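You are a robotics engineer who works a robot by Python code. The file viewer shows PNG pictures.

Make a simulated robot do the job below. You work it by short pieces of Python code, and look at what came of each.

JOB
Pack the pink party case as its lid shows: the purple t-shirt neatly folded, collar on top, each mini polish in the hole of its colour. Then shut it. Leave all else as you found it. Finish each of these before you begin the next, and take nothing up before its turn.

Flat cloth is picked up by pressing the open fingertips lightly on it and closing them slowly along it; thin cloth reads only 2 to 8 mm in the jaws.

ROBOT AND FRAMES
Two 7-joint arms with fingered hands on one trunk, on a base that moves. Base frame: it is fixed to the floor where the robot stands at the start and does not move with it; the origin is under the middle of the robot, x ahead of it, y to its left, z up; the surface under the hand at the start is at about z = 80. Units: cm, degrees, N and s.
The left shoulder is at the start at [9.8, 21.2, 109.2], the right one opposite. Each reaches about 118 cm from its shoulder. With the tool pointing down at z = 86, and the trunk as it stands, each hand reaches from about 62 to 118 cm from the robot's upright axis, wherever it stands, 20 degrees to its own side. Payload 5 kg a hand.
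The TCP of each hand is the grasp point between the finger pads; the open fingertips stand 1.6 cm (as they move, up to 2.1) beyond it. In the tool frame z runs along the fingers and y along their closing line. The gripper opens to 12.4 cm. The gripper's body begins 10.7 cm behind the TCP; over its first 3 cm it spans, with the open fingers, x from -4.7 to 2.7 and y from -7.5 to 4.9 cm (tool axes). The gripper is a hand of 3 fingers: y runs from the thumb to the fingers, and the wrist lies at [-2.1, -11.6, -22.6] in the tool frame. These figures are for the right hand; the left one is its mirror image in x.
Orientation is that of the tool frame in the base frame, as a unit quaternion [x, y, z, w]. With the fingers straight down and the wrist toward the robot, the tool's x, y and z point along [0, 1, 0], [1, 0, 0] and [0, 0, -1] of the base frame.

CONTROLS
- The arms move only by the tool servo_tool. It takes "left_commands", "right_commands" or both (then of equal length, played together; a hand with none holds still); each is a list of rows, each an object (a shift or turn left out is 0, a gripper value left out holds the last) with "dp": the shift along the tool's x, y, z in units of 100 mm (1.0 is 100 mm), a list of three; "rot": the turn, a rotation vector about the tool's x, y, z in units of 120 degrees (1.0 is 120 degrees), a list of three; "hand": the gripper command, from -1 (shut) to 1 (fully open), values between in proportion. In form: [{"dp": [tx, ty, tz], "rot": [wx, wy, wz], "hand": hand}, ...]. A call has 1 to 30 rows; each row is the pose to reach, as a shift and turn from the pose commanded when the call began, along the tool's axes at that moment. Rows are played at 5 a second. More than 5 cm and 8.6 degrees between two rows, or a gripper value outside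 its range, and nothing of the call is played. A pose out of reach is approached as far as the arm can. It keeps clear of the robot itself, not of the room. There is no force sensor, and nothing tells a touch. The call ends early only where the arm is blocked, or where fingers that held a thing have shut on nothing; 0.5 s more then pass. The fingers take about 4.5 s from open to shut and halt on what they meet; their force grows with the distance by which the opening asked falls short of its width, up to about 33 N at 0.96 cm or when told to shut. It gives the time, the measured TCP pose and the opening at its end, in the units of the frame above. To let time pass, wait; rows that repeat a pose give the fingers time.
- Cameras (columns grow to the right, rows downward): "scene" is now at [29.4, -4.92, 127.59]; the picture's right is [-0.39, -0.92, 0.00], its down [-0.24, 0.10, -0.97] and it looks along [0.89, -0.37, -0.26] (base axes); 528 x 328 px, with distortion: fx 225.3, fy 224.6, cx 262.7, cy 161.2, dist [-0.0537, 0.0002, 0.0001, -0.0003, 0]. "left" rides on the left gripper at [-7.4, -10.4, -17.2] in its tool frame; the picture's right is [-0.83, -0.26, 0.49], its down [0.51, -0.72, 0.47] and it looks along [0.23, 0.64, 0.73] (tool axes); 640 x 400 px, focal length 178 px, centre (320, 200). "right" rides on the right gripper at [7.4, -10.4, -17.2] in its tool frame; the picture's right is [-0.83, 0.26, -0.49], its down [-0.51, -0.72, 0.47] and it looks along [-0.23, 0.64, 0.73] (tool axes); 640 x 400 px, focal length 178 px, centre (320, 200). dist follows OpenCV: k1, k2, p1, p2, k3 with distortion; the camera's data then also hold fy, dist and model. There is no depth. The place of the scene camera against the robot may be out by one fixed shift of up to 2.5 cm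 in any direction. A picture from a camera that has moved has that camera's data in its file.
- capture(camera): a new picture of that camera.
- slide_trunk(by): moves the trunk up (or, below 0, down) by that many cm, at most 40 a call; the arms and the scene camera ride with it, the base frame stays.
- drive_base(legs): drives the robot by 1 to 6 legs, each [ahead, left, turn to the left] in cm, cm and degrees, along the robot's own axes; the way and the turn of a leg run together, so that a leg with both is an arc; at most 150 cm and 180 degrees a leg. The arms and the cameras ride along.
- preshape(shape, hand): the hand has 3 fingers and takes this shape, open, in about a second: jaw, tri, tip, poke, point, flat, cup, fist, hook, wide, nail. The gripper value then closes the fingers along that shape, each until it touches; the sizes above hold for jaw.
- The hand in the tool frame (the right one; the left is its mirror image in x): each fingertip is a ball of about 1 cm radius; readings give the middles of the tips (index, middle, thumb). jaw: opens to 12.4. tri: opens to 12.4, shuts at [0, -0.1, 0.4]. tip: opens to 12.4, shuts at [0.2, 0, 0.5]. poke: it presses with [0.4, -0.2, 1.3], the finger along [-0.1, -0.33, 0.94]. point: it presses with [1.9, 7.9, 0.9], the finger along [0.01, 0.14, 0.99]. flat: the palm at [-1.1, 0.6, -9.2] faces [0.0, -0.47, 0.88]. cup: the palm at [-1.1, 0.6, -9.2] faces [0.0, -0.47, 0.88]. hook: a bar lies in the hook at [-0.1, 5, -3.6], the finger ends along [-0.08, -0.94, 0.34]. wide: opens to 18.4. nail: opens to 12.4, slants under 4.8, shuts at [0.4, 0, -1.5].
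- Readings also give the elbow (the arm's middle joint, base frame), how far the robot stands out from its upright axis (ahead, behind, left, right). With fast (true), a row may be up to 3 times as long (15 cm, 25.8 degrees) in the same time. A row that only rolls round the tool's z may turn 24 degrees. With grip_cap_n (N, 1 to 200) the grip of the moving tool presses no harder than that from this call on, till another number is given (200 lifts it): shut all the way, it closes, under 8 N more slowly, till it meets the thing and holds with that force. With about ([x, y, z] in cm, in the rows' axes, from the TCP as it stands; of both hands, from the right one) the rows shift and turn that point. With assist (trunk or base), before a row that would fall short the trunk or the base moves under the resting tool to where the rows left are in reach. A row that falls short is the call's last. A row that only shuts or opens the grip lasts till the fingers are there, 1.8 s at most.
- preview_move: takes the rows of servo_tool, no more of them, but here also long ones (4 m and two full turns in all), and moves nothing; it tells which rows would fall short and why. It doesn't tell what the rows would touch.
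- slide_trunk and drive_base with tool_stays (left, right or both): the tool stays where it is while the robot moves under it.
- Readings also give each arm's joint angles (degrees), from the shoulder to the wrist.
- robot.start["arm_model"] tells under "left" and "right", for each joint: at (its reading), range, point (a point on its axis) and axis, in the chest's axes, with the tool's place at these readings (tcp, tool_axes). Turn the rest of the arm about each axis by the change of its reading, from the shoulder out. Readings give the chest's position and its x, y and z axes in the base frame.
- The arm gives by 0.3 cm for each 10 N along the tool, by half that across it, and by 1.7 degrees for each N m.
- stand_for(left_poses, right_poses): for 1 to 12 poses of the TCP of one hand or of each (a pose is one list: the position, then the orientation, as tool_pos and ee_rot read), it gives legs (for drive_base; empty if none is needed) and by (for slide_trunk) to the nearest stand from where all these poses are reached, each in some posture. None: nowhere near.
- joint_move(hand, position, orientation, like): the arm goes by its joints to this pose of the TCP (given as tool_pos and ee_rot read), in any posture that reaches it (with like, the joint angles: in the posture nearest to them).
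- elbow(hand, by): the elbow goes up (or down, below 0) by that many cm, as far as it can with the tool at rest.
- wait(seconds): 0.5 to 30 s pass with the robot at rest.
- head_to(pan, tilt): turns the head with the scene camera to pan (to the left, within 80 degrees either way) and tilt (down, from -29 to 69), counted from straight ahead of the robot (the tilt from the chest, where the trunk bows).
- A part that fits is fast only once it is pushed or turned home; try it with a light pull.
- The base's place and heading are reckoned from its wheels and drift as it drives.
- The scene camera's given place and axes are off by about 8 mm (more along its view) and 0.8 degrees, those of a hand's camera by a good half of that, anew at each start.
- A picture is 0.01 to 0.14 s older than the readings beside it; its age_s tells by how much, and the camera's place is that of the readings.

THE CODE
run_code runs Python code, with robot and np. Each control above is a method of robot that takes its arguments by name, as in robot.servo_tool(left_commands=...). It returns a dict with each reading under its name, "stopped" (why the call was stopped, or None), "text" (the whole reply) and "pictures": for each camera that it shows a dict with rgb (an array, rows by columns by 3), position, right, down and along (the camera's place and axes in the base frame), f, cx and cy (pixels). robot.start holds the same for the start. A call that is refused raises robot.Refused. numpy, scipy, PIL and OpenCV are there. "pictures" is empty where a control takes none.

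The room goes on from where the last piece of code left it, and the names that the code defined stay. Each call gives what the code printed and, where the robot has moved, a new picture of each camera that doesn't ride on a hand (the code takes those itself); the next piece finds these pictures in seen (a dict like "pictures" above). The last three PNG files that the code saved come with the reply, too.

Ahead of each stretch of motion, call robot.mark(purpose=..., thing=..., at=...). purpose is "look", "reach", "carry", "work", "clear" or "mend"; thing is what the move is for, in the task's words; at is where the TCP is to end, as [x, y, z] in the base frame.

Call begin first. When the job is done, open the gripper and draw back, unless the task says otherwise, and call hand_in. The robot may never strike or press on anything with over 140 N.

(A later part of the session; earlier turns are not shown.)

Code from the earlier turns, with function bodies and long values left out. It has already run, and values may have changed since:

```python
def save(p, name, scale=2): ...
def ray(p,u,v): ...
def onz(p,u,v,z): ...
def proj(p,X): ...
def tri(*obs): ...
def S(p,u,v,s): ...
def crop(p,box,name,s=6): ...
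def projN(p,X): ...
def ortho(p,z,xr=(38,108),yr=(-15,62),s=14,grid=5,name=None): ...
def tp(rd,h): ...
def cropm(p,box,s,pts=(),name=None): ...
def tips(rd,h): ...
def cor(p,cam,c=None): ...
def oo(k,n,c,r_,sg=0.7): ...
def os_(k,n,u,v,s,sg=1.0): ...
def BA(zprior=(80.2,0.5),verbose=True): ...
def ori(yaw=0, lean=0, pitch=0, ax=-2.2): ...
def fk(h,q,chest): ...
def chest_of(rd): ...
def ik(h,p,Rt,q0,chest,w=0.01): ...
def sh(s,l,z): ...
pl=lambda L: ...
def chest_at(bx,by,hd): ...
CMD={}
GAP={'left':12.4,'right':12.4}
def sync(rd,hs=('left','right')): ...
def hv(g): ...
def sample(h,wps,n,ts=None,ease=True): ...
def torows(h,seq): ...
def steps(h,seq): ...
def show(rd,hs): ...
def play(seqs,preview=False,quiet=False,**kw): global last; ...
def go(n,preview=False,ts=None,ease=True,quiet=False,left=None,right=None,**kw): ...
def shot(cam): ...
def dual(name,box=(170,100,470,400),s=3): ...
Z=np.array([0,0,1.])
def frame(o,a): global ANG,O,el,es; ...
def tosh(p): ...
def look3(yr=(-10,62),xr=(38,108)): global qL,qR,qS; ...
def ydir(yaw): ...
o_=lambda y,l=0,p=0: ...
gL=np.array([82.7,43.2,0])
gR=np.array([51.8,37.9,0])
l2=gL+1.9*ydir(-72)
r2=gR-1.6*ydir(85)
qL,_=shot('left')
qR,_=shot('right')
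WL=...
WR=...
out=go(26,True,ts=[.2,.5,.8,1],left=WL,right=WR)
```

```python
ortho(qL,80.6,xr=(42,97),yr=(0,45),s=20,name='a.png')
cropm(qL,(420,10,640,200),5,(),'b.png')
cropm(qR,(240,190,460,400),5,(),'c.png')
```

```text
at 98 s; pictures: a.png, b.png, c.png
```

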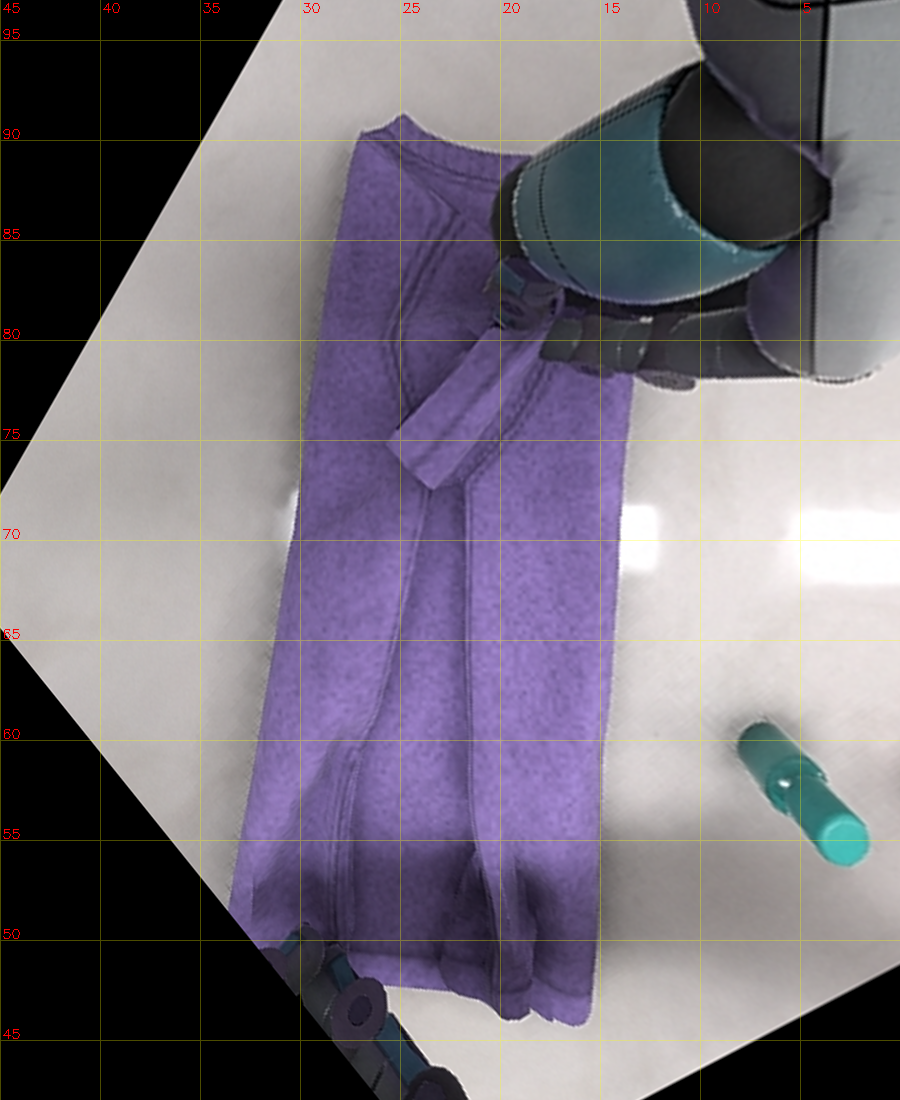

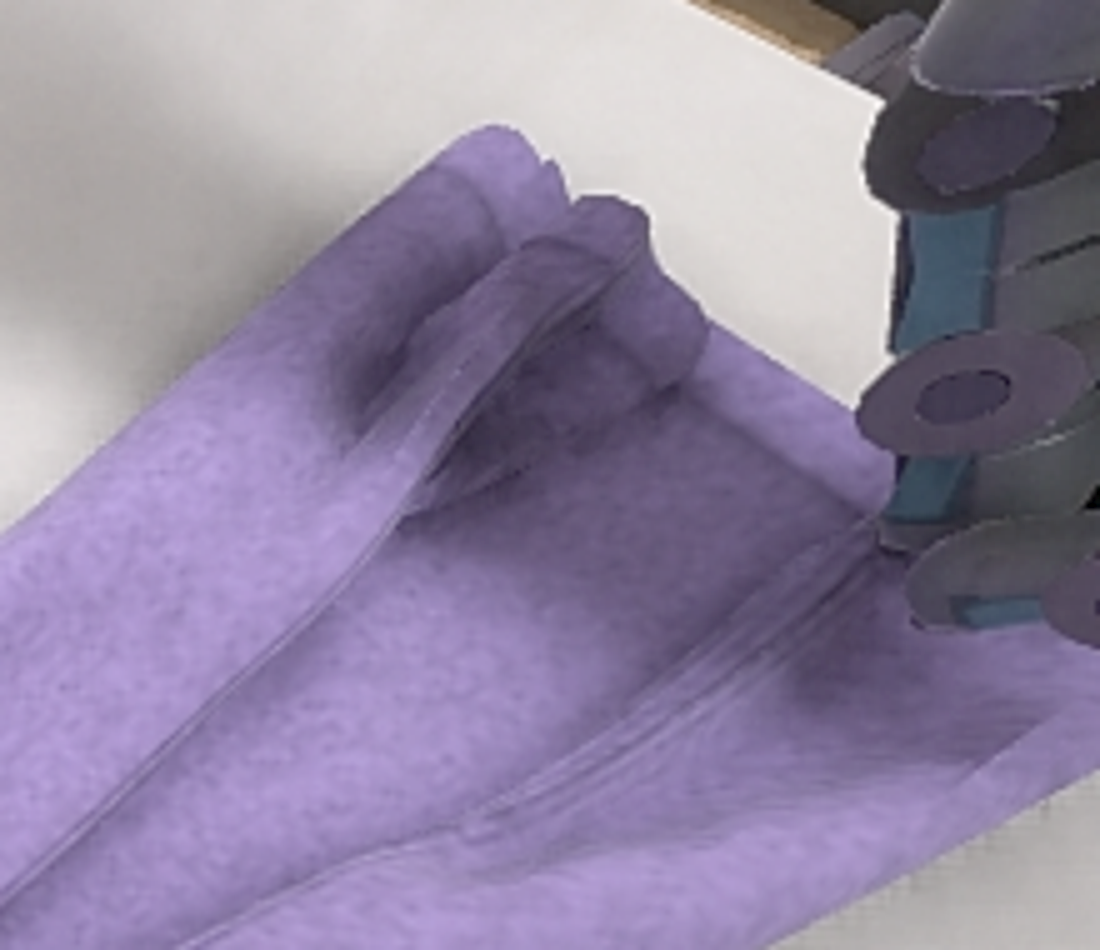

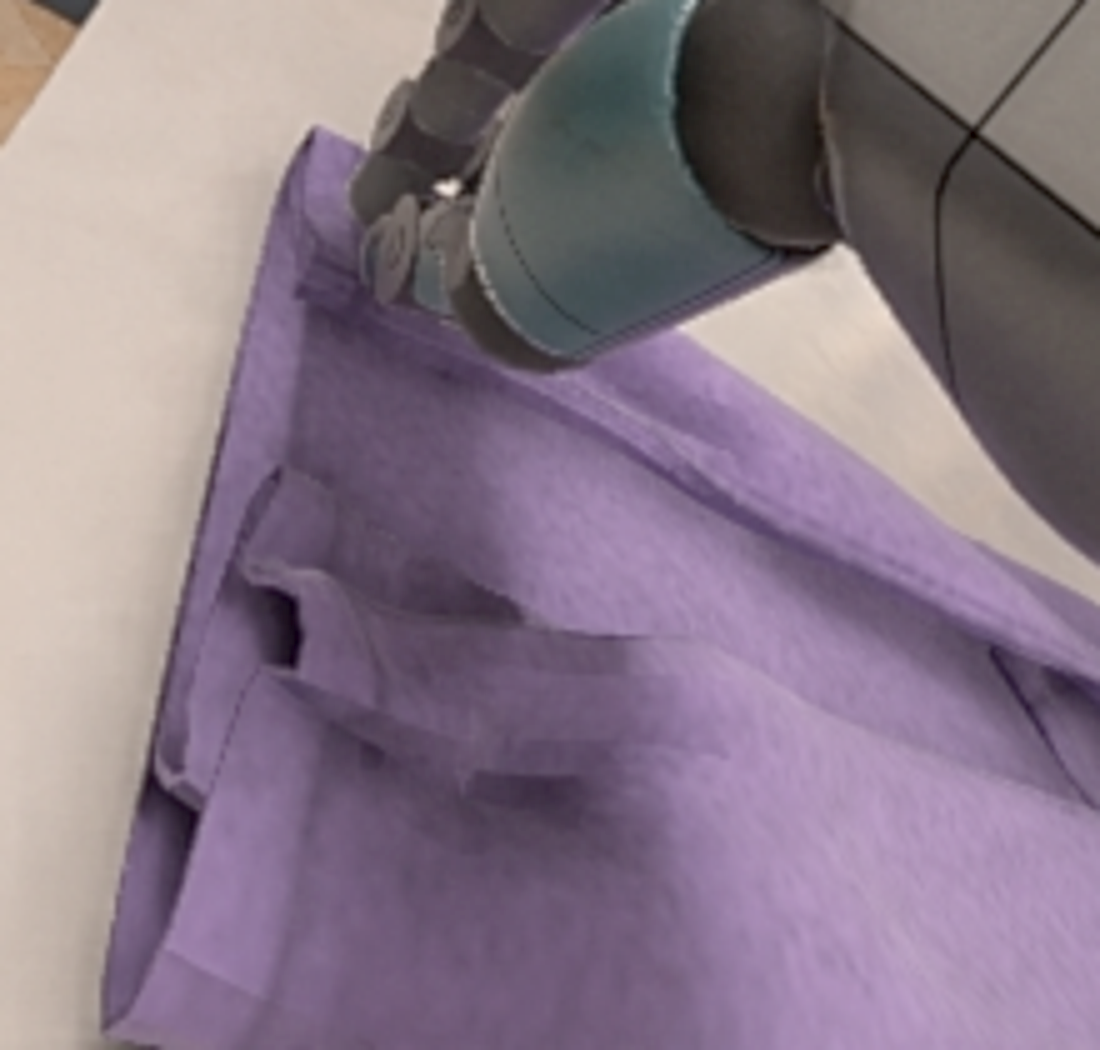

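```python
GAP.update(left=0,right=0)
robot.mark(purpose="work", thing="purple t-shirt", at=list(map(float,sh(33.3,1.2,84))))
WL=[(sh(33.3,4,88.5),o_(-98,-18)),(sh(33.5,9.5,88.5),o_(-94,-10)),(sh(33.5,5,87),o_(-98,-20)),(sh(33.4,1.2,84.2),o_(-102,-28))]
WR=[(sh(3,3,86),o_(85,-22),0.),(sh(3,-1,88),o_(85,-12),0.),(sh(3.2,-6,88),o_(85,-4),0.),(sh(3.4,-8,87),o_(85,0),0.)]
go(18,ts=[.27,.5,.75,1],left=WL,right=WR)
qS,pS=shot('scene'); qL,pL=shot('left'); ortho(qL,80.6,xr=(42,97),yr=(0,45),s=20,name='a.png'); ortho(qS,80.9,xr=(42,97),yr=(0,45),s=20,name='b.png')
```

```text
t 102.0
left pos [81.17 21.91 84.19] err [ 0.01  0.02 -0.01] rerr [-0.  -0.4 -0. ] gap 0.78 tips [[-0.92, 1.08, 0.39], [1.46, 1.01, 0.36], [-0.1, -0.92, 0.19]] q [103.5, 5.4, -93.0, 47.4, 93.7, -76.4, -53.6] elb [53.39, 51.49, 117.71]
right pos [50.45 15.61 87.04] err [ 0.03 -0.    0.04] rerr [ 0.1 -0.  -0.2] gap 0.0 tips [[0.89, 0.72, 0.53], [-1.59, 0.69, 0.36], [-0.11, -0.68, 0.34]] q [76.1, 58.1, -66.5, 117.9, 92.1, -60.8, -41.9] elb [20.11, -27.3, 110.71]
at 102 s; pictures: scene, a.png, b.png
```

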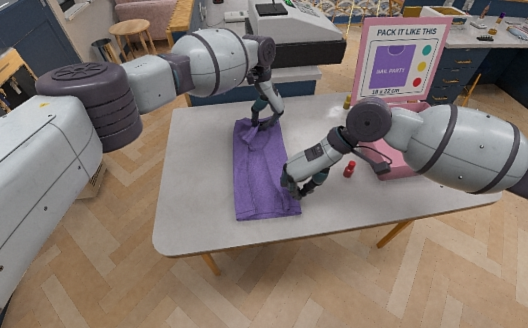

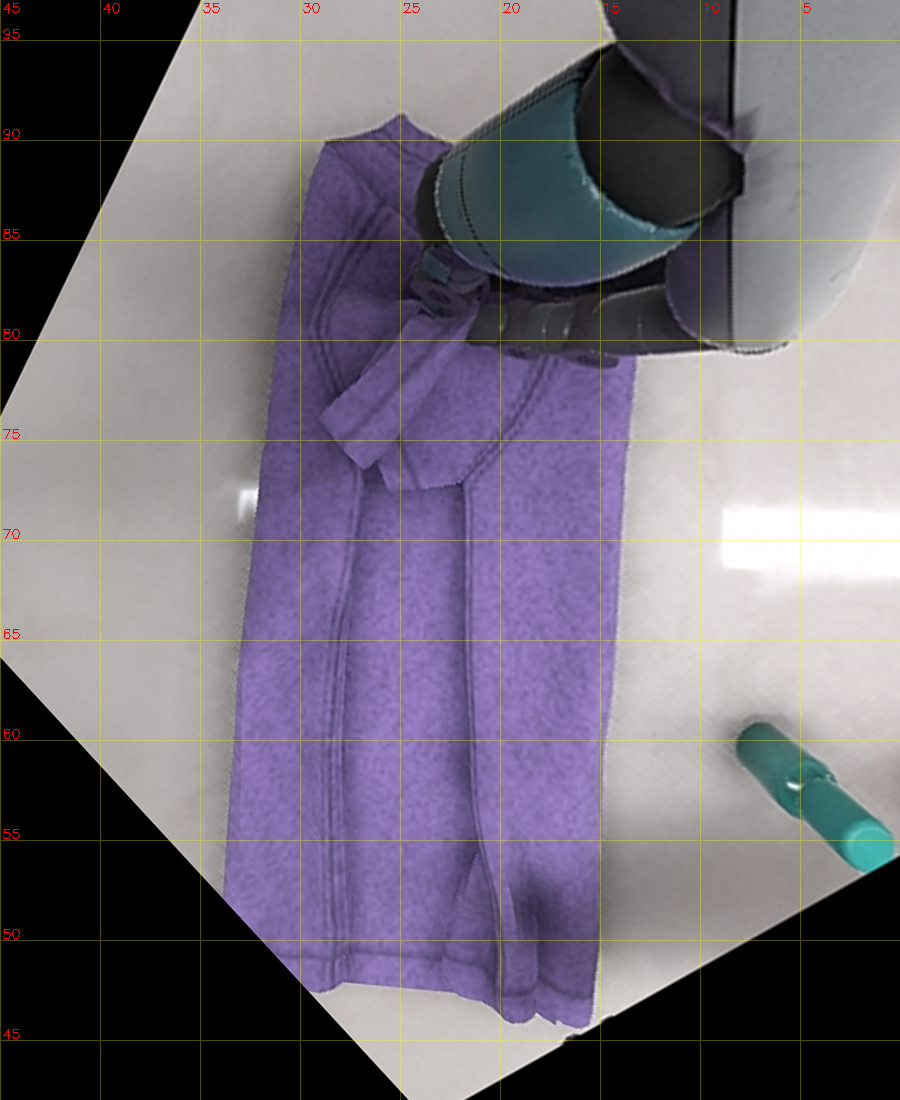

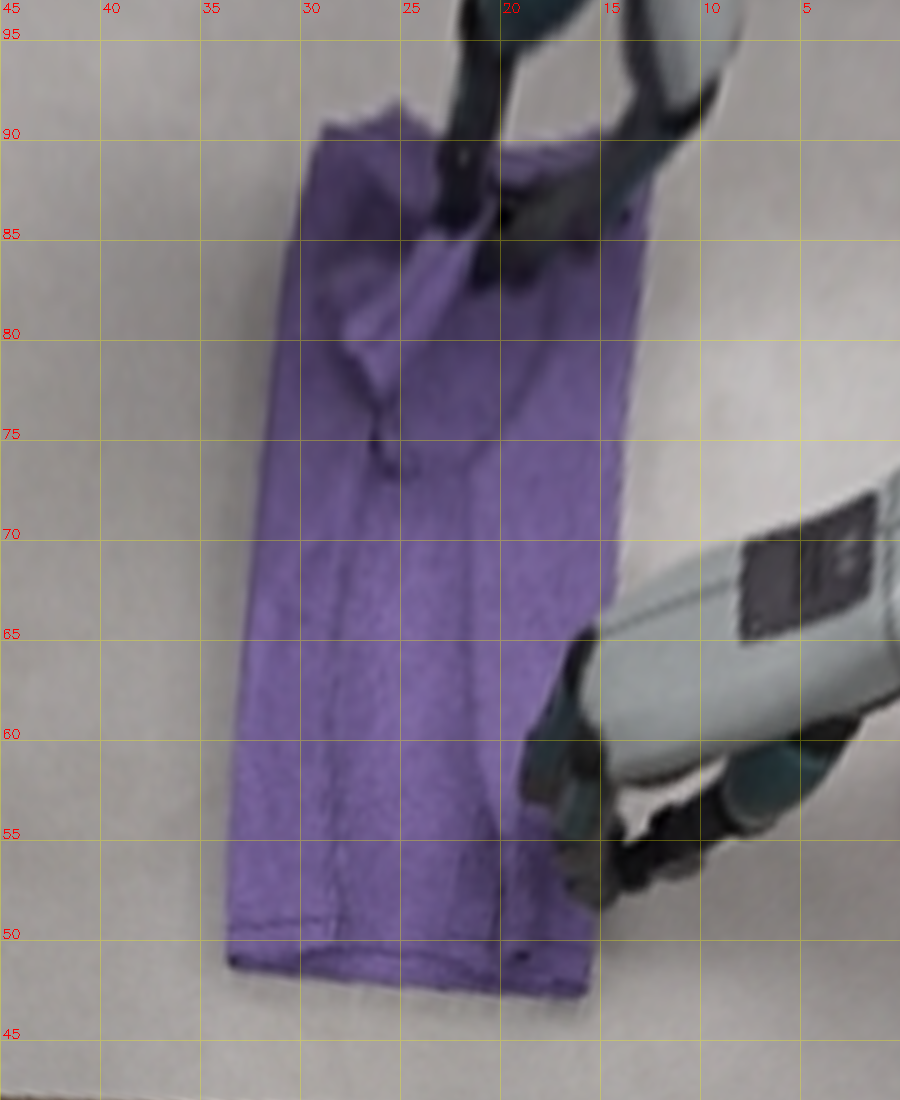

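```python
robot.mark(purpose="clear", thing="purple t-shirt", at=list(map(float,sh(31,4,89))))
WL=[(sh(33.4,0.4,84.0),o_(-102,-28),0),(sh(33.4,-0.2,84.7),o_(-102,-26),2.8),(sh(33.2,-1.5,87.5),o_(-100,-18),3.5),(sh(31,4,90),o_(-98,-3),2)]
WR=[([50.3,16.6,83.1],o_(85),0),([50.5,20.5,82.8],o_(85),0),([50.7,24,82.8],o_(85),0),([49.5,22,89],o_(60),2)]
go(18,ts=[.2,.45,.68,1],ease=False,left=WL,right=WR)
qS,pS=shot('scene'); qL,pL=shot('left'); ortho(qL,80.9,xr=(42,97),yr=(0,45),s=20,name='a.png'); ortho(qS,80.9,xr=(42,97),yr=(0,45),s=20,name='b.png'); save(pL,'c.png')
```

```text
t 106.7
left pos [79.06 24.96 89.93] err [ 0.02  0.05 -0.07] rerr [-0.2 -0.  -0.1] gap 2.04 tips [[-0.78, 1.86, 0.58], [1.52, 2.04, 0.4], [-0.01, -1.84, 0.3]] q [99.8, 23.8, -81.6, 68.7, 103.8, -65.3, -54.1] elb [52.01, 66.91, 116.0]
right pos [49.59 22.01 89.  ] err [0.09 0.01 0.  ] rerr [0.  0.  0.1] gap 2.04 tips [[0.87, 1.9, 0.5], [-1.61, 2.06, 0.52], [0.03, -2.12, 0.36]] q [73.8, 55.0, -65.2, 128.6, 66.0, -58.9, 0.8] elb [21.21, -25.89, 108.51]
at 107 s; pictures: scene, a.png, b.png, c.png
```

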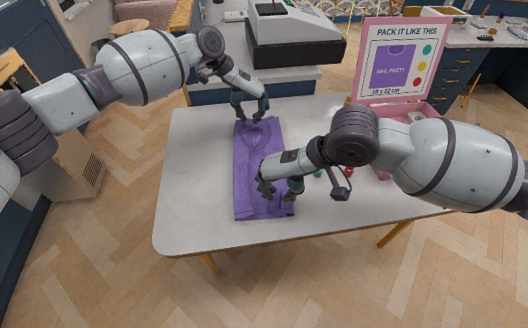

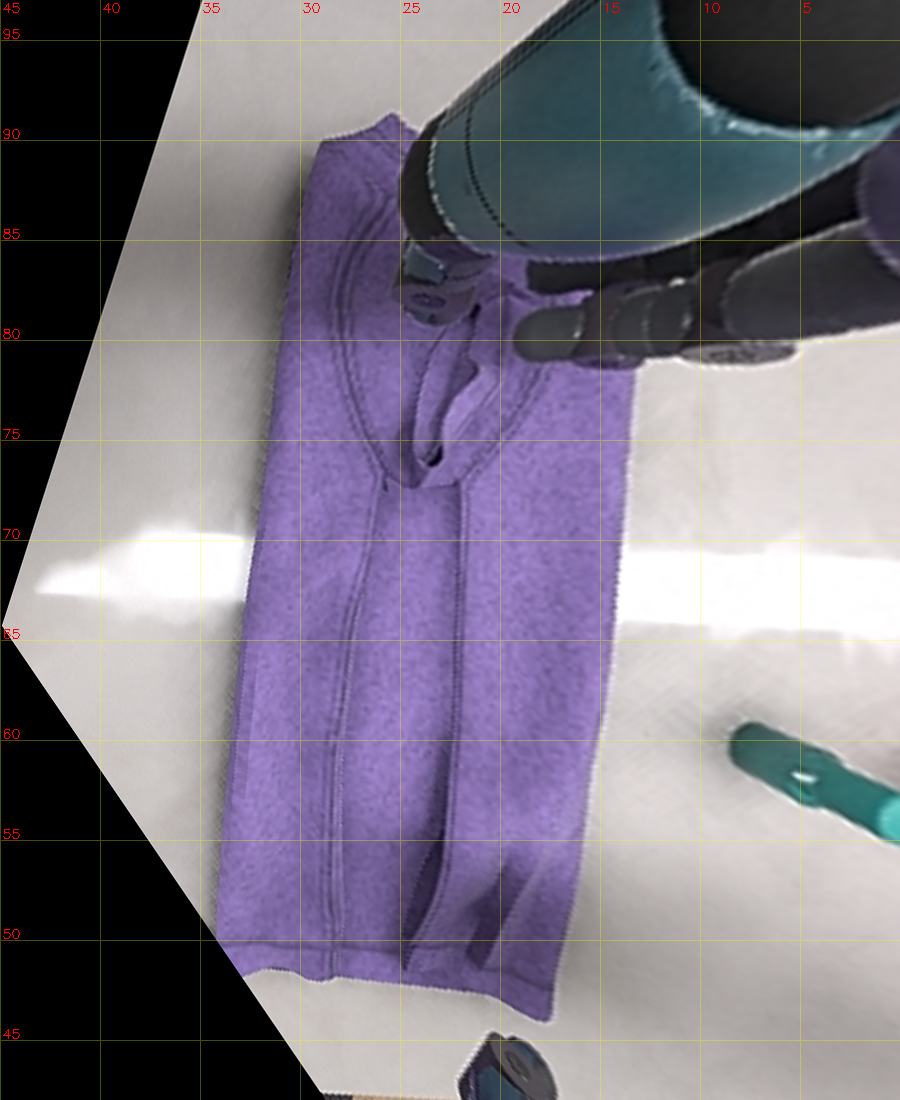

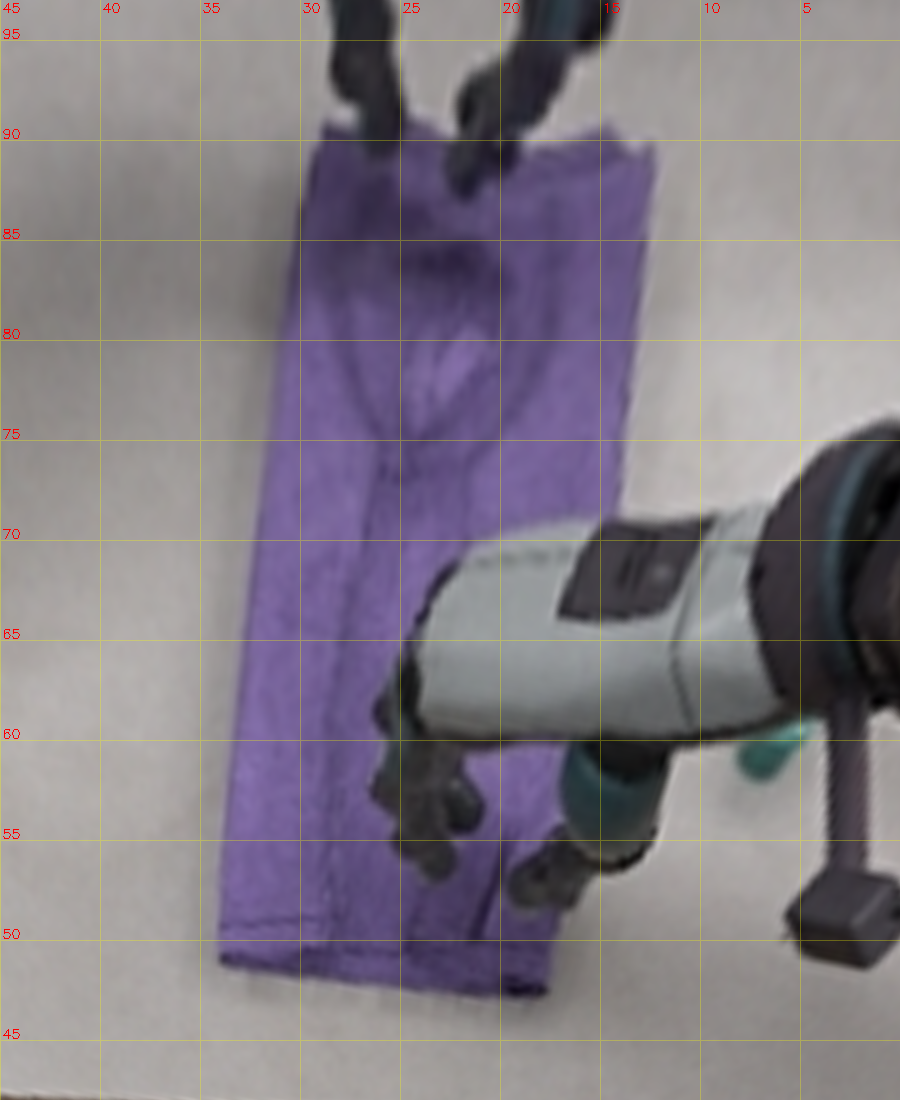

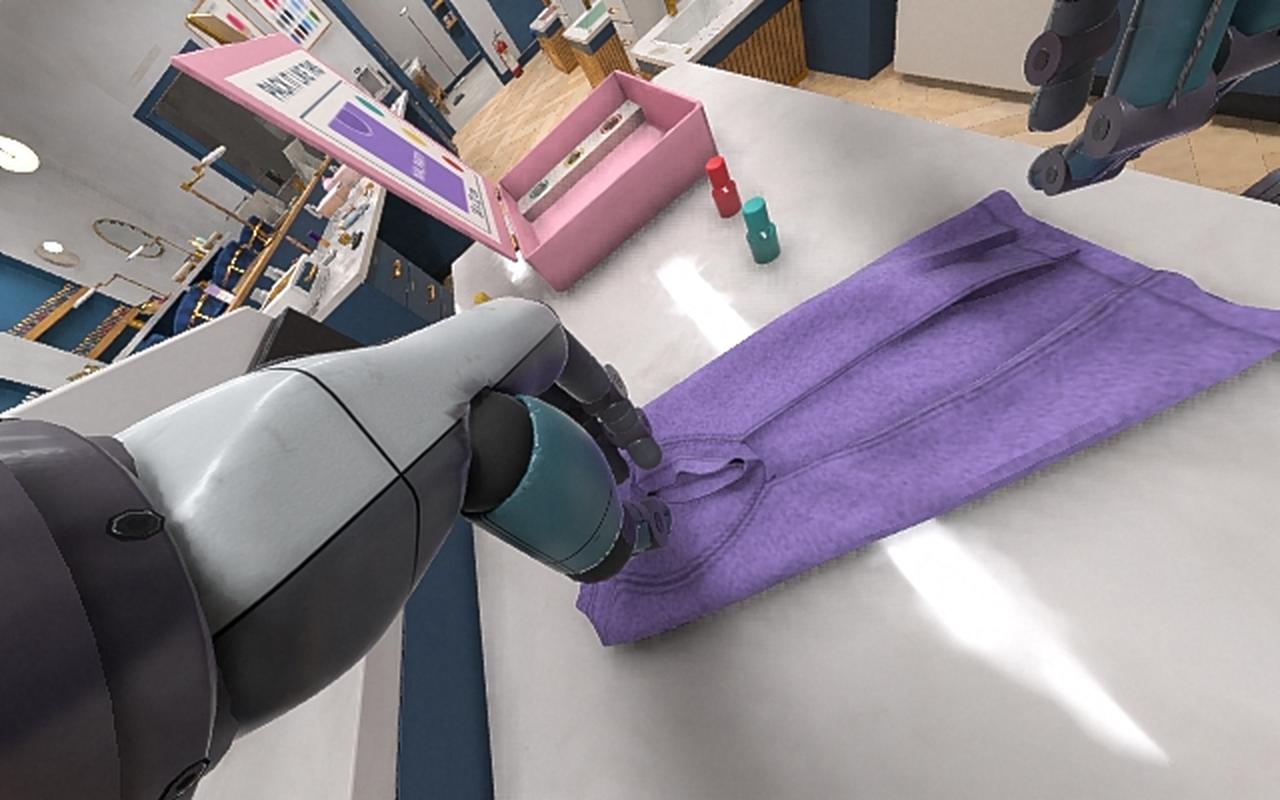

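```python
robot.mark(purpose="work", thing="purple t-shirt", at=[78,17,83.2])
WL=[([79.2,28.8,85.5],o_(-100),1.5),([79,27.3,83.4],o_(-102),1.5),([78.5,22,83.2],o_(-102),1.5),([78,17.2,83.2],o_(-102),1.5),([75,19,90],o_(-90),2.5)]
go(20,ts=[.2,.32,.52,.72,1],left=WL)
qS,pS=shot('scene'); qL,pL=shot('left'); ortho(qL,80.9,xr=(42,97),yr=(0,45),s=20,name='a.png'); ortho(qS,80.9,xr=(42,97),yr=(0,45),s=20,name='b.png'); qR,pR=shot('right'); save(pR,'c.png')
```

```text
t 111.2
left pos [74.92 19.06 89.99] err [-0.08  0.06 -0.01] rerr [-0.1  0.1 -0. ] gap 2.45 tips [[-0.82, 2.21, 0.43], [1.59, 2.24, 0.54], [-0.05, -2.33, 0.41]] q [99.6, 23.8, -84.0, 77.4, 98.5, -55.9, -37.6] elb [51.9, 66.9, 115.71]
at 111 s; pictures: scene, a.png, b.png, c.png
```

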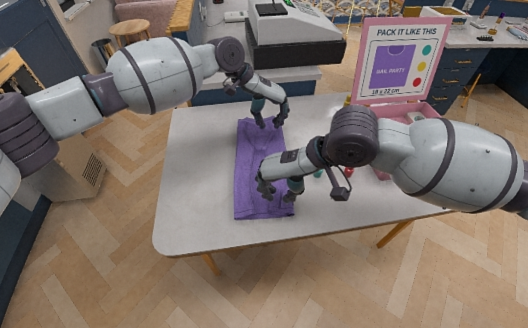

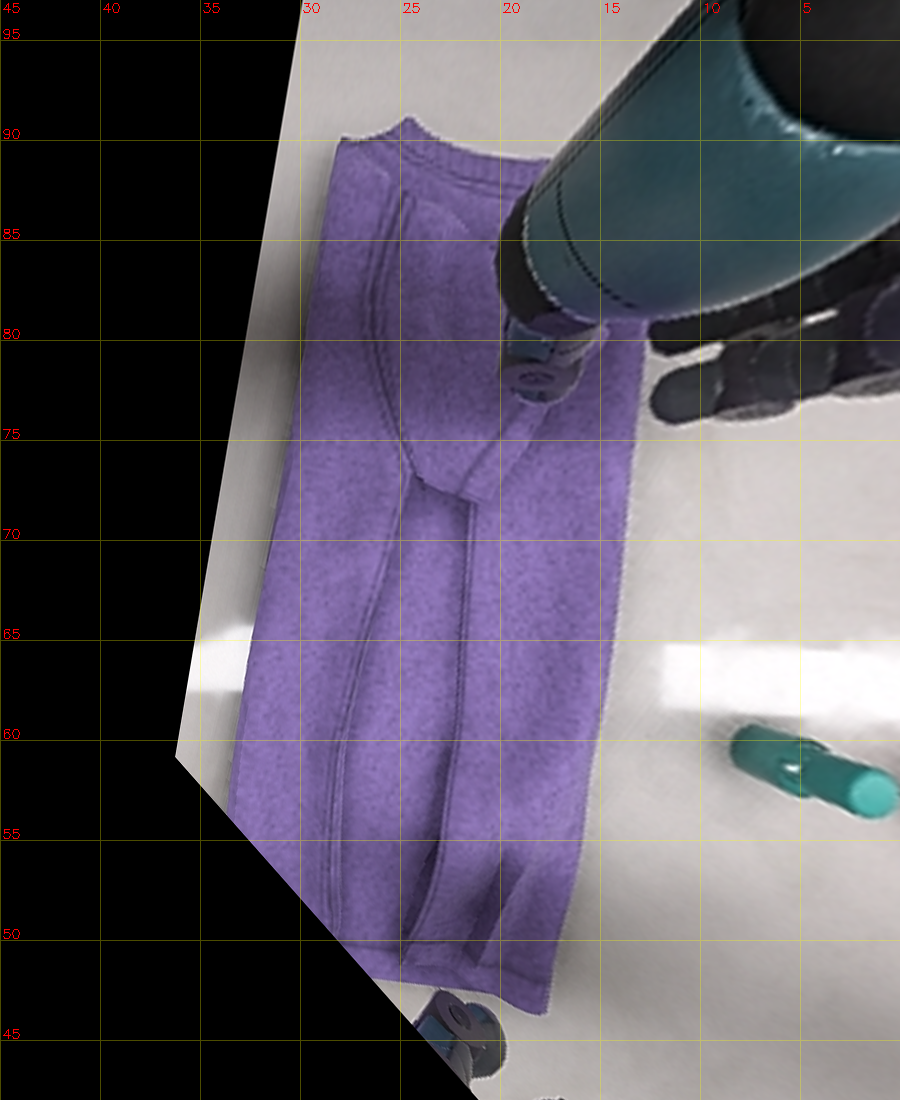

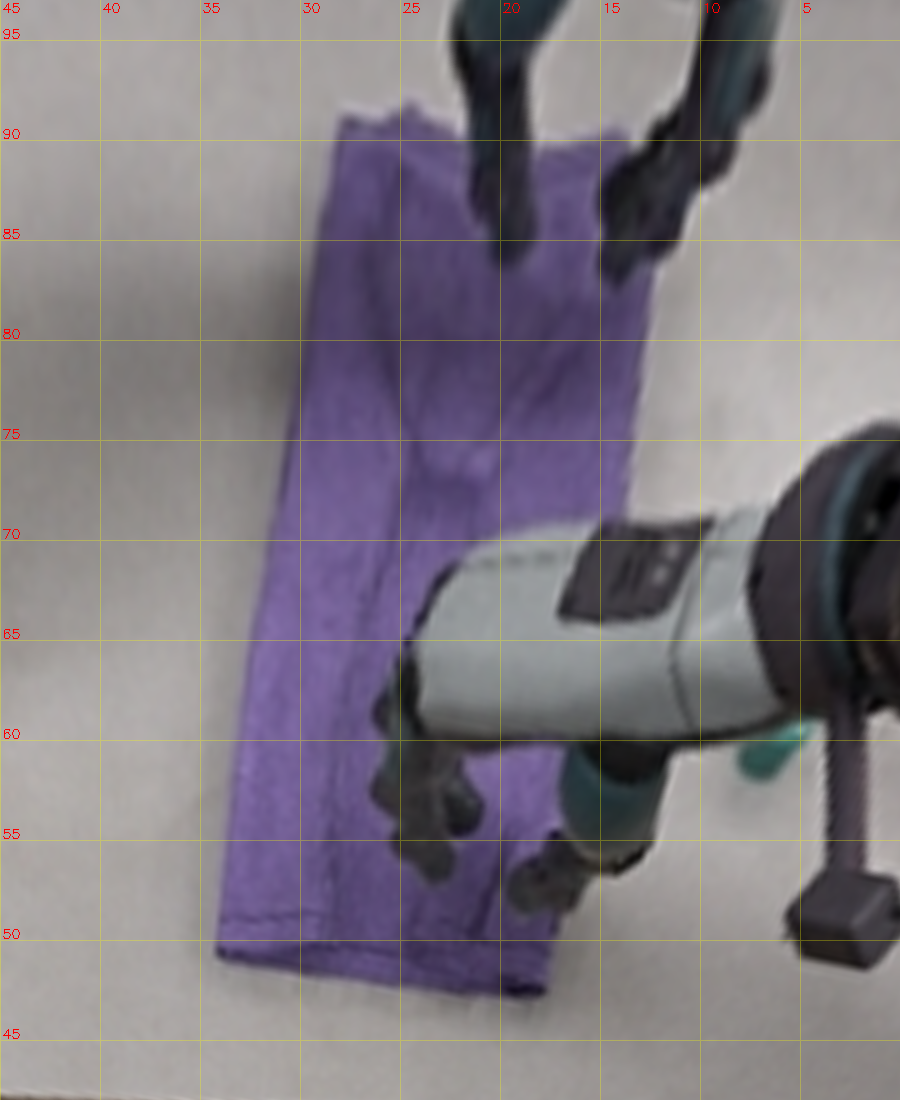

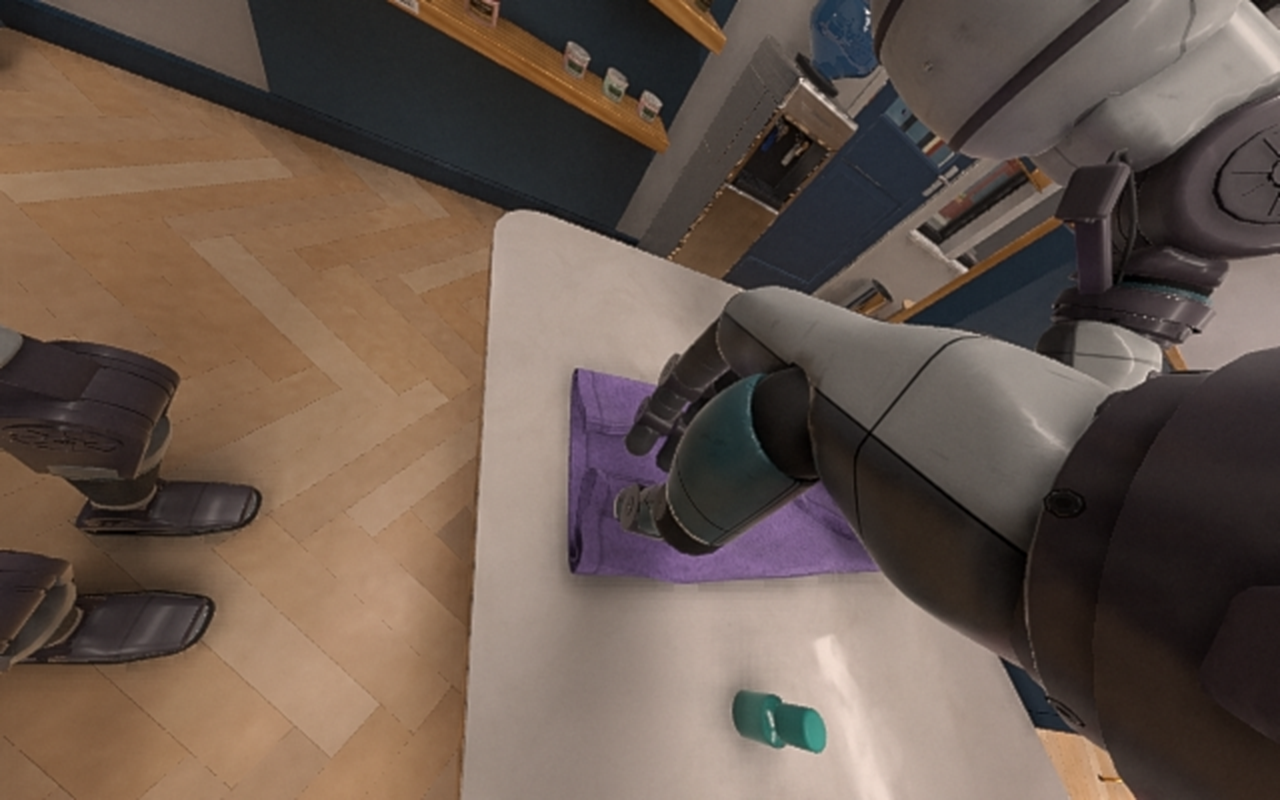

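```python
frame((48.2,25.9),-8.3)
def oo_(side,pitch,toe=12,lean=8): return ori(ANG-side*toe,side*lean,pitch,ax=ANG)
WL=[([68,30,93],o_(-65,5),4),(sh(2.5,7,87),oo_(1,6),5)]
WR=[(sh(2.3,-6,89),o_(35,-4),4),(sh(2.5,-7,87),oo_(-1,6),5)]
out=go(18,True,ts=[.45,1],left=WL,right=WR)
if 'every row' in out['text']:
    robot.mark(purpose="reach", thing="purple t-shirt", at=list(map(float,WL[-1][0])))
    go(18,ts=[.45,1],left=WL,right=WR)
    qS,pS=shot('scene'); qL,pL=shot('left'); qR,pR=shot('right')
    ortho(qL,80.6,xr=(40,95),yr=(0,45),s=20,name='a.png'); ortho(qR,80.9,xr=(40,95),yr=(0,45),s=20,name='b.png'); dual('c.png',box=(200,80,480,360),s=3)
```

```text
{'left': array([2.1, 5.7]), 'right': array([0.3, 4.1])}
every row is in reach
left fingertips at the last pose, as now bent (base frame): [[53.5, 31.0, 86.9], [54.4, 33.2, 86.6], [49.6, 33.2, 86.3]]
right fingertips at the last pose, as now bent (base frame): [[51.6, 19.7, 86.9], [51.8, 17.2, 86.6], [47.6, 18.6, 86.4]]
t 115.3
left pos [51.66 32.53 86.95] err [-0.02  0.06 -0.05] rerr [-0.1 -0.2 -0.1] gap 4.9 tips [[-0.95, 3.37, 0.57], [1.6, 3.43, 0.56], [-0.06, -3.59, 0.28]] q [78.7, 48.7, -83.5, 136.3, 17.2, -74.3, 79.5] elb [38.21, 86.11, 107.42]
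right pos [49.72 18.62 87.08] err [0.06 0.01 0.08] rerr [-0.1 -0.1 -0. ] gap 4.96 tips [[0.87, 3.56, 0.48], [-1.66, 3.52, 0.5], [0.03, -3.54, 0.24]] q [55.0, 55.1, -57.4, 139.1, 18.1, -73.2, 66.5] elb [14.3, -25.31, 102.41]
at 115 s; pictures: scene, a.png, b.png, c.png
```

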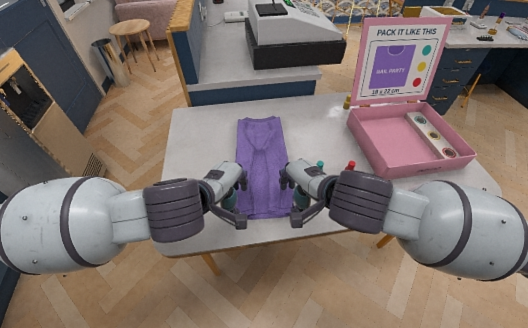

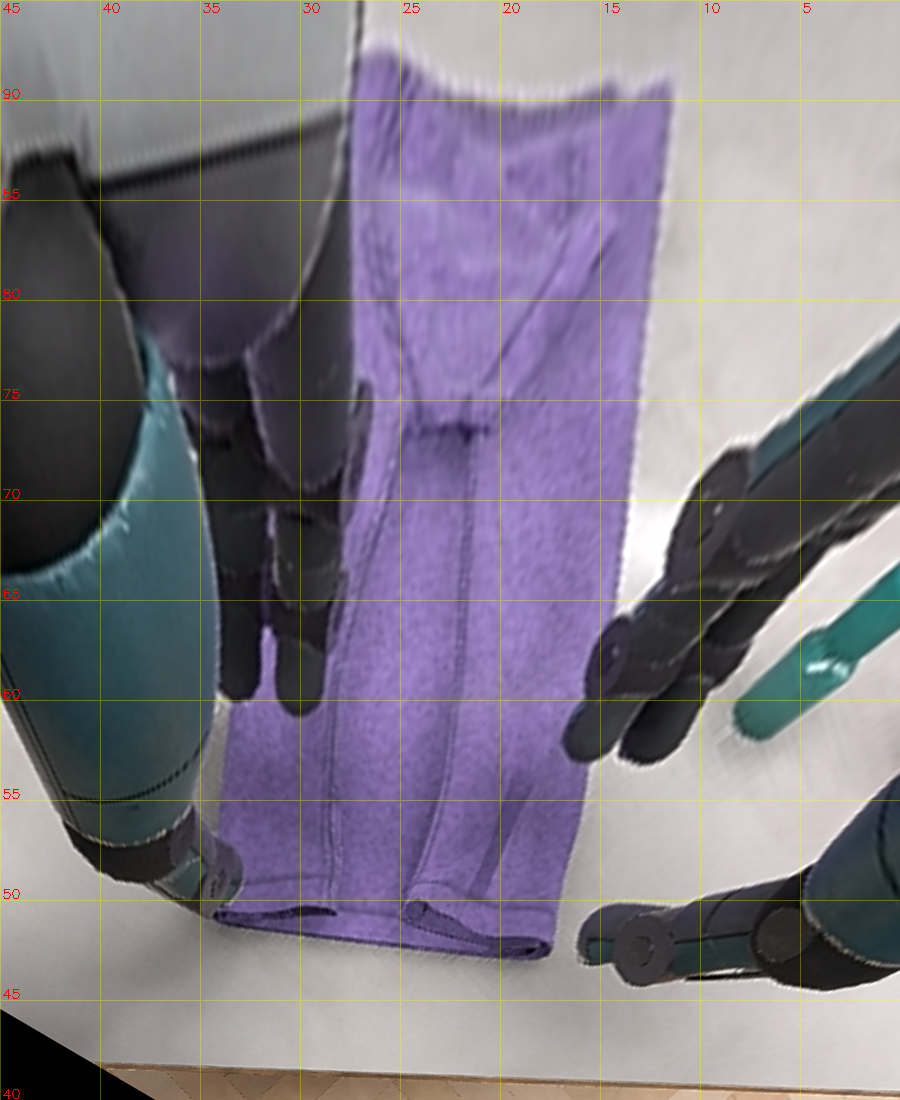

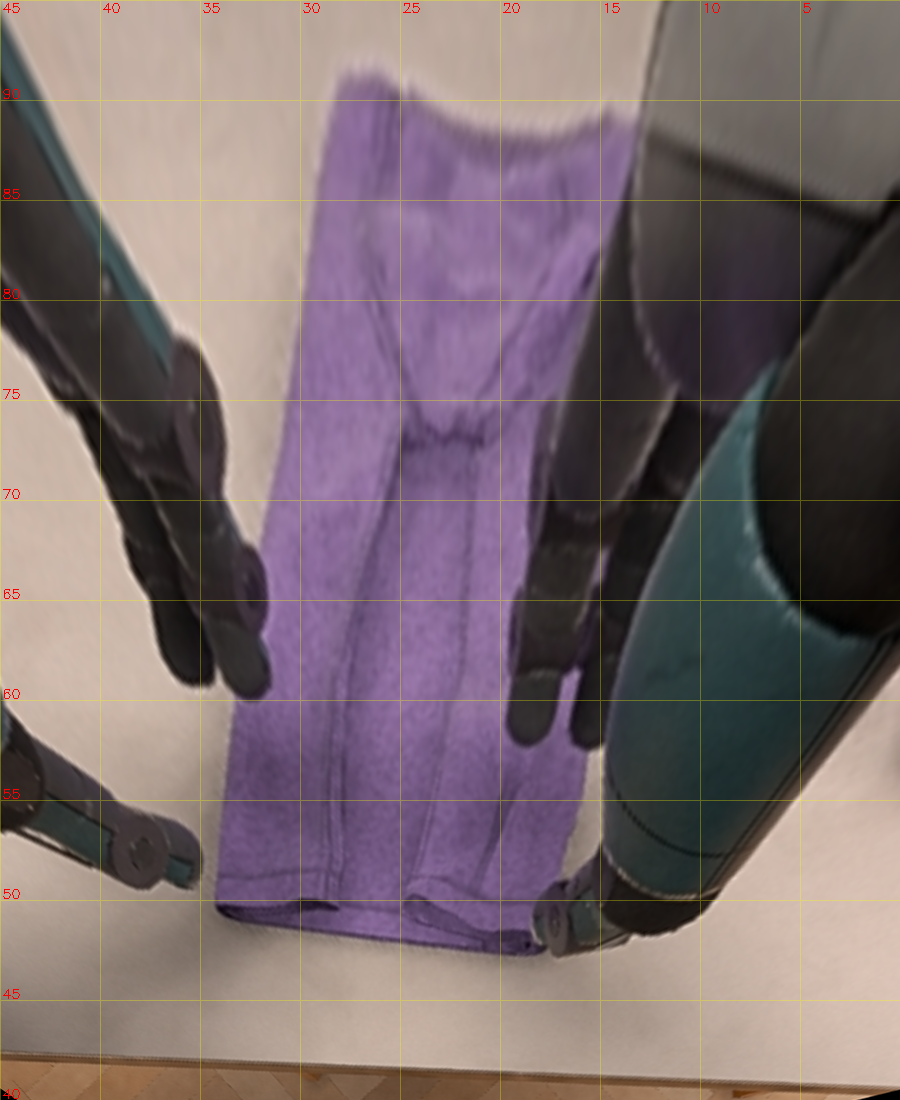

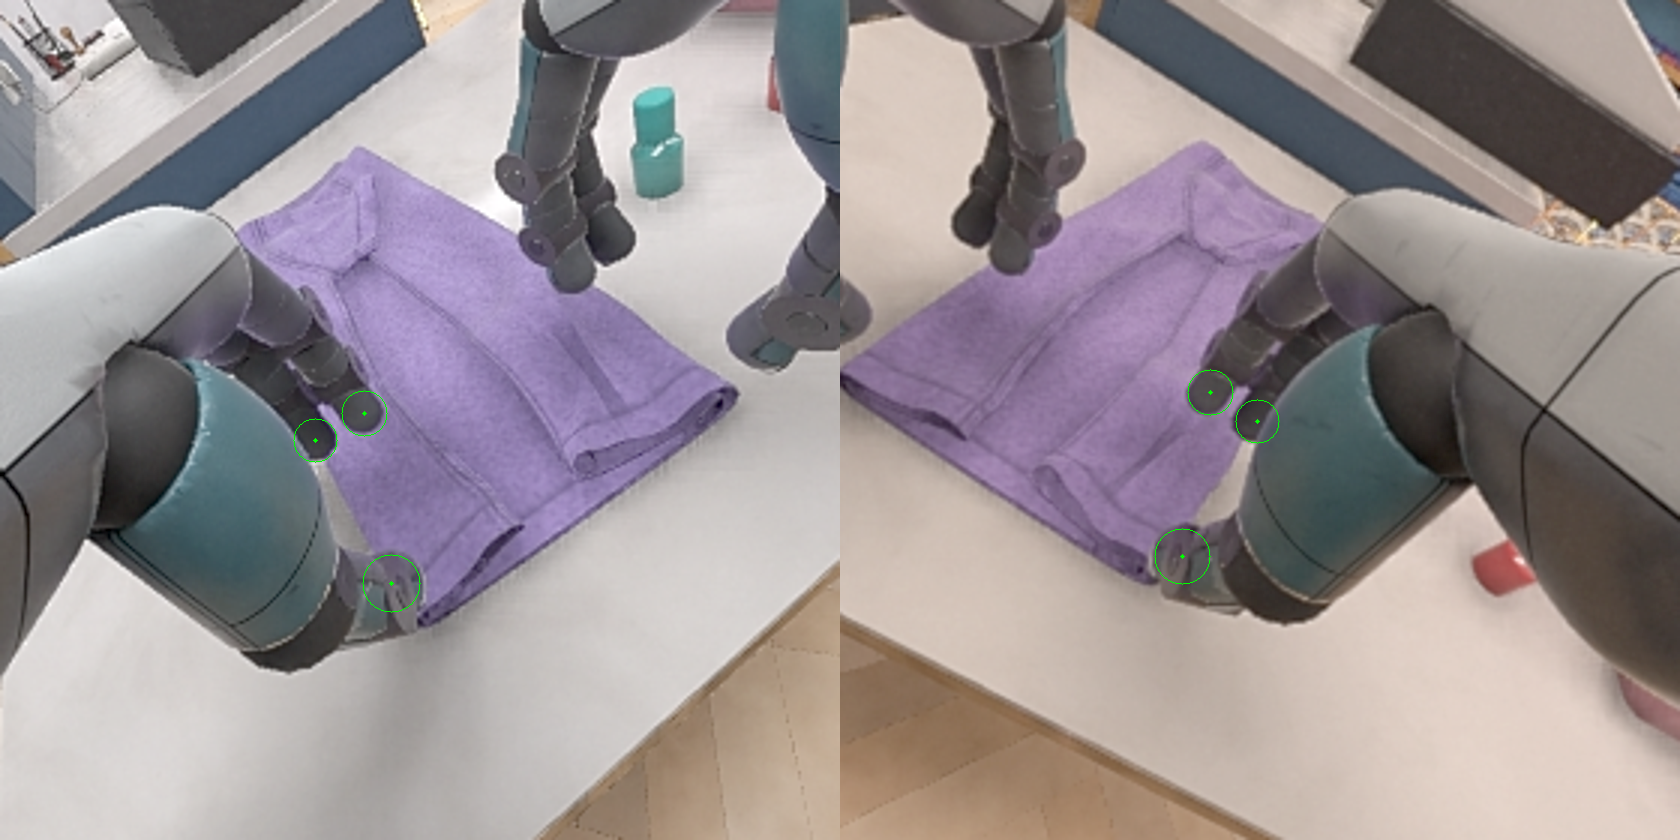

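```python
gL=np.array([51.1,31.8,0]); gR=np.array([49.8,19.0,0])
robot.mark(purpose="reach", thing="purple t-shirt", at=[51.1,31.8,81.6])
go(8,ts=[.55,.85,1],left=[(gL+83.8*Z,oo_(1,6),5.3),(gL+82.3*Z,),(gL+81.7*Z,)],right=[(gR+84*Z,oo_(-1,6),5.3),(gR+82.5*Z,),(gR+81.9*Z,)])
qL,_=shot('left'); qR,_=shot('right'); dual('a.png',box=(200,80,480,360),s=3)
```

```text
t 117.4
left pos [51.01 31.9  82.  ] err [-0.09  0.1   0.3 ] rerr [ 0.1  0.1 -0.3] gap 5.17 tips [[-0.9, 3.55, 0.46], [1.63, 3.6, 0.52], [-0.06, -3.59, 0.28]] q [74.9, 47.2, -85.7, 132.9, 11.8, -71.8, 80.4] elb [37.3, 85.3, 104.8]
right pos [49.74 19.05 82.15] err [-0.06  0.05  0.25] rerr [-0.1  0.1  0.1] gap 5.17 tips [[0.9, 3.68, 0.53], [-1.66, 3.64, 0.47], [-0.09, -3.6, 0.29]] q [51.1, 53.6, -59.0, 135.2, 12.8, -69.4, 66.5] elb [13.02, -24.29, 100.18]
at 117 s; pictures: scene, a.png
```

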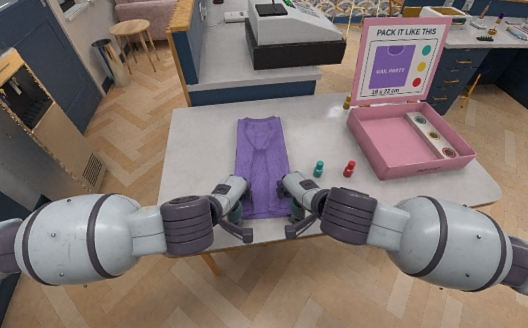

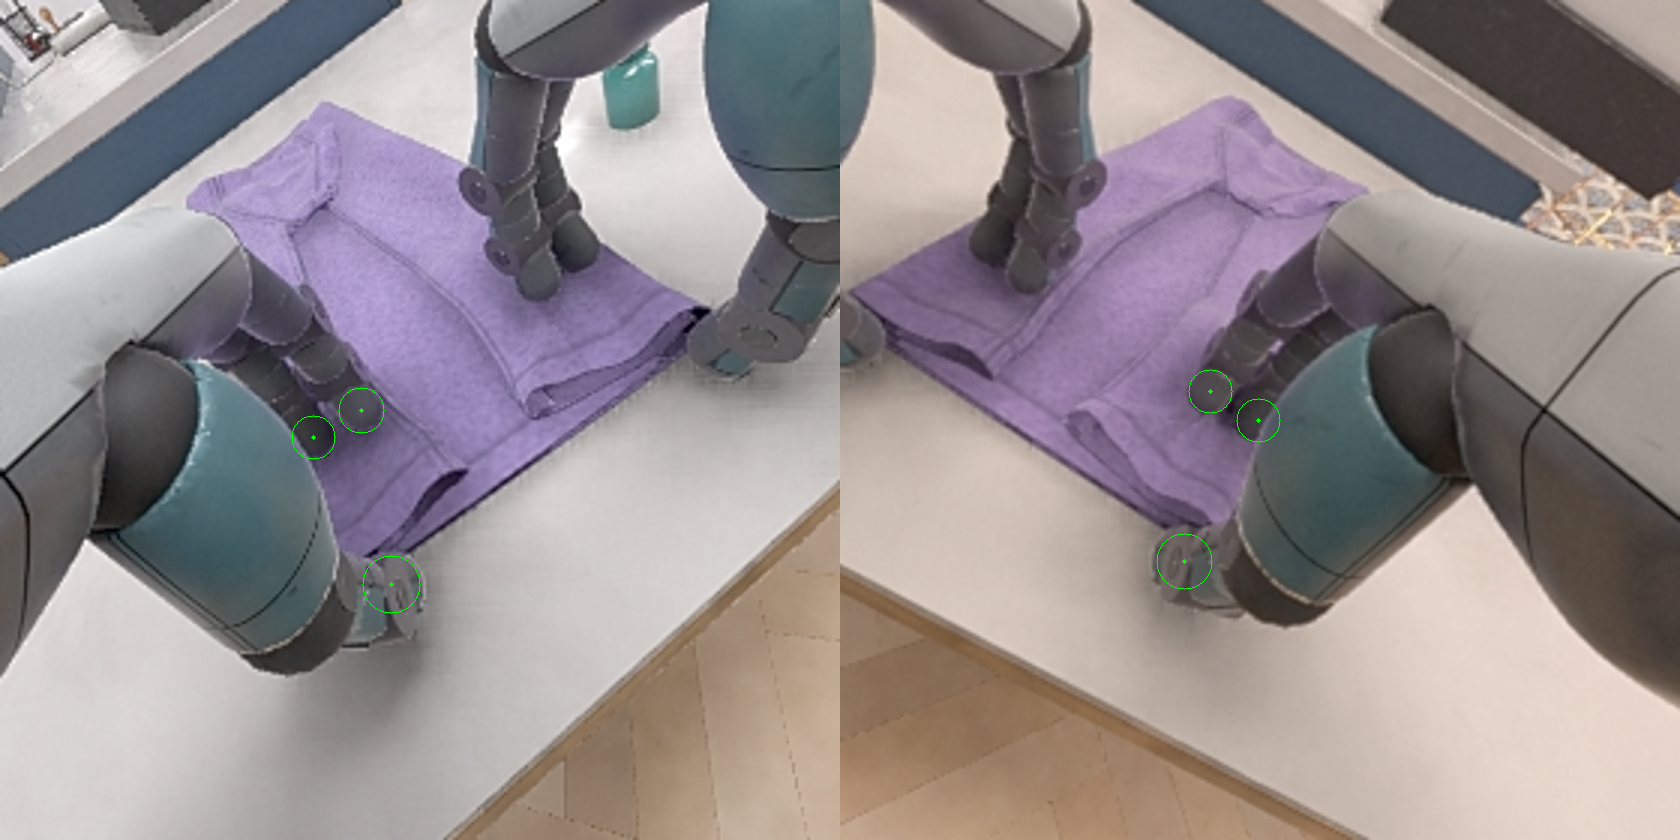

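```python
l2=gL+1.9*ydir(ANG-12); r2=gR+1.9*ydir(ANG+12)
robot.mark(purpose="work", thing="purple t-shirt", at=list(map(float,l2+81.6*Z)))
go(14,ease=False,ts=[.72,.85,1],left=[(l2+81.5*Z,oo_(1,12),1.3),(l2+81.5*Z,None,0),(l2+81.5*Z,None,0)],
   right=[(r2+81.65*Z,oo_(-1,12),1.3),(r2+81.65*Z,None,0),(r2+81.65*Z,None,0)],grip_cap_n=9)
qL,_=shot('left'); qR,_=shot('right'); dual('a.png',box=(200,100,500,330),s=3)
cropm(qL,(330,110,500,280),6,(),'b.png'); cropm(qR,(140,110,310,280),6,(),'c.png')
```

```text
t 121.2
left pos [52.78 31.16 81.65] err [-0.1   0.02  0.15] rerr [-0.1 -0.1 -0.2] gap 1.29 tips [[-0.88, 1.29, 0.41], [1.67, 1.48, 0.39], [-0.11, -1.03, 0.25]] q [72.5, 46.2, -85.9, 131.6, 2.7, -71.5, 82.0] elb [36.8, 84.72, 103.4]
right pos [51.68 19.15 81.8 ] err [-0.02  0.03  0.15] rerr [0.1 0.  0. ] gap 1.33 tips [[0.8, 1.33, 0.41], [-1.51, 1.55, 0.42], [0.1, -1.09, 0.22]] q [49.6, 52.6, -59.7, 133.9, 4.2, -66.9, 68.6] elb [12.61, -23.69, 99.31]
at 121 s; pictures: scene, a.png, b.png, c.png
```

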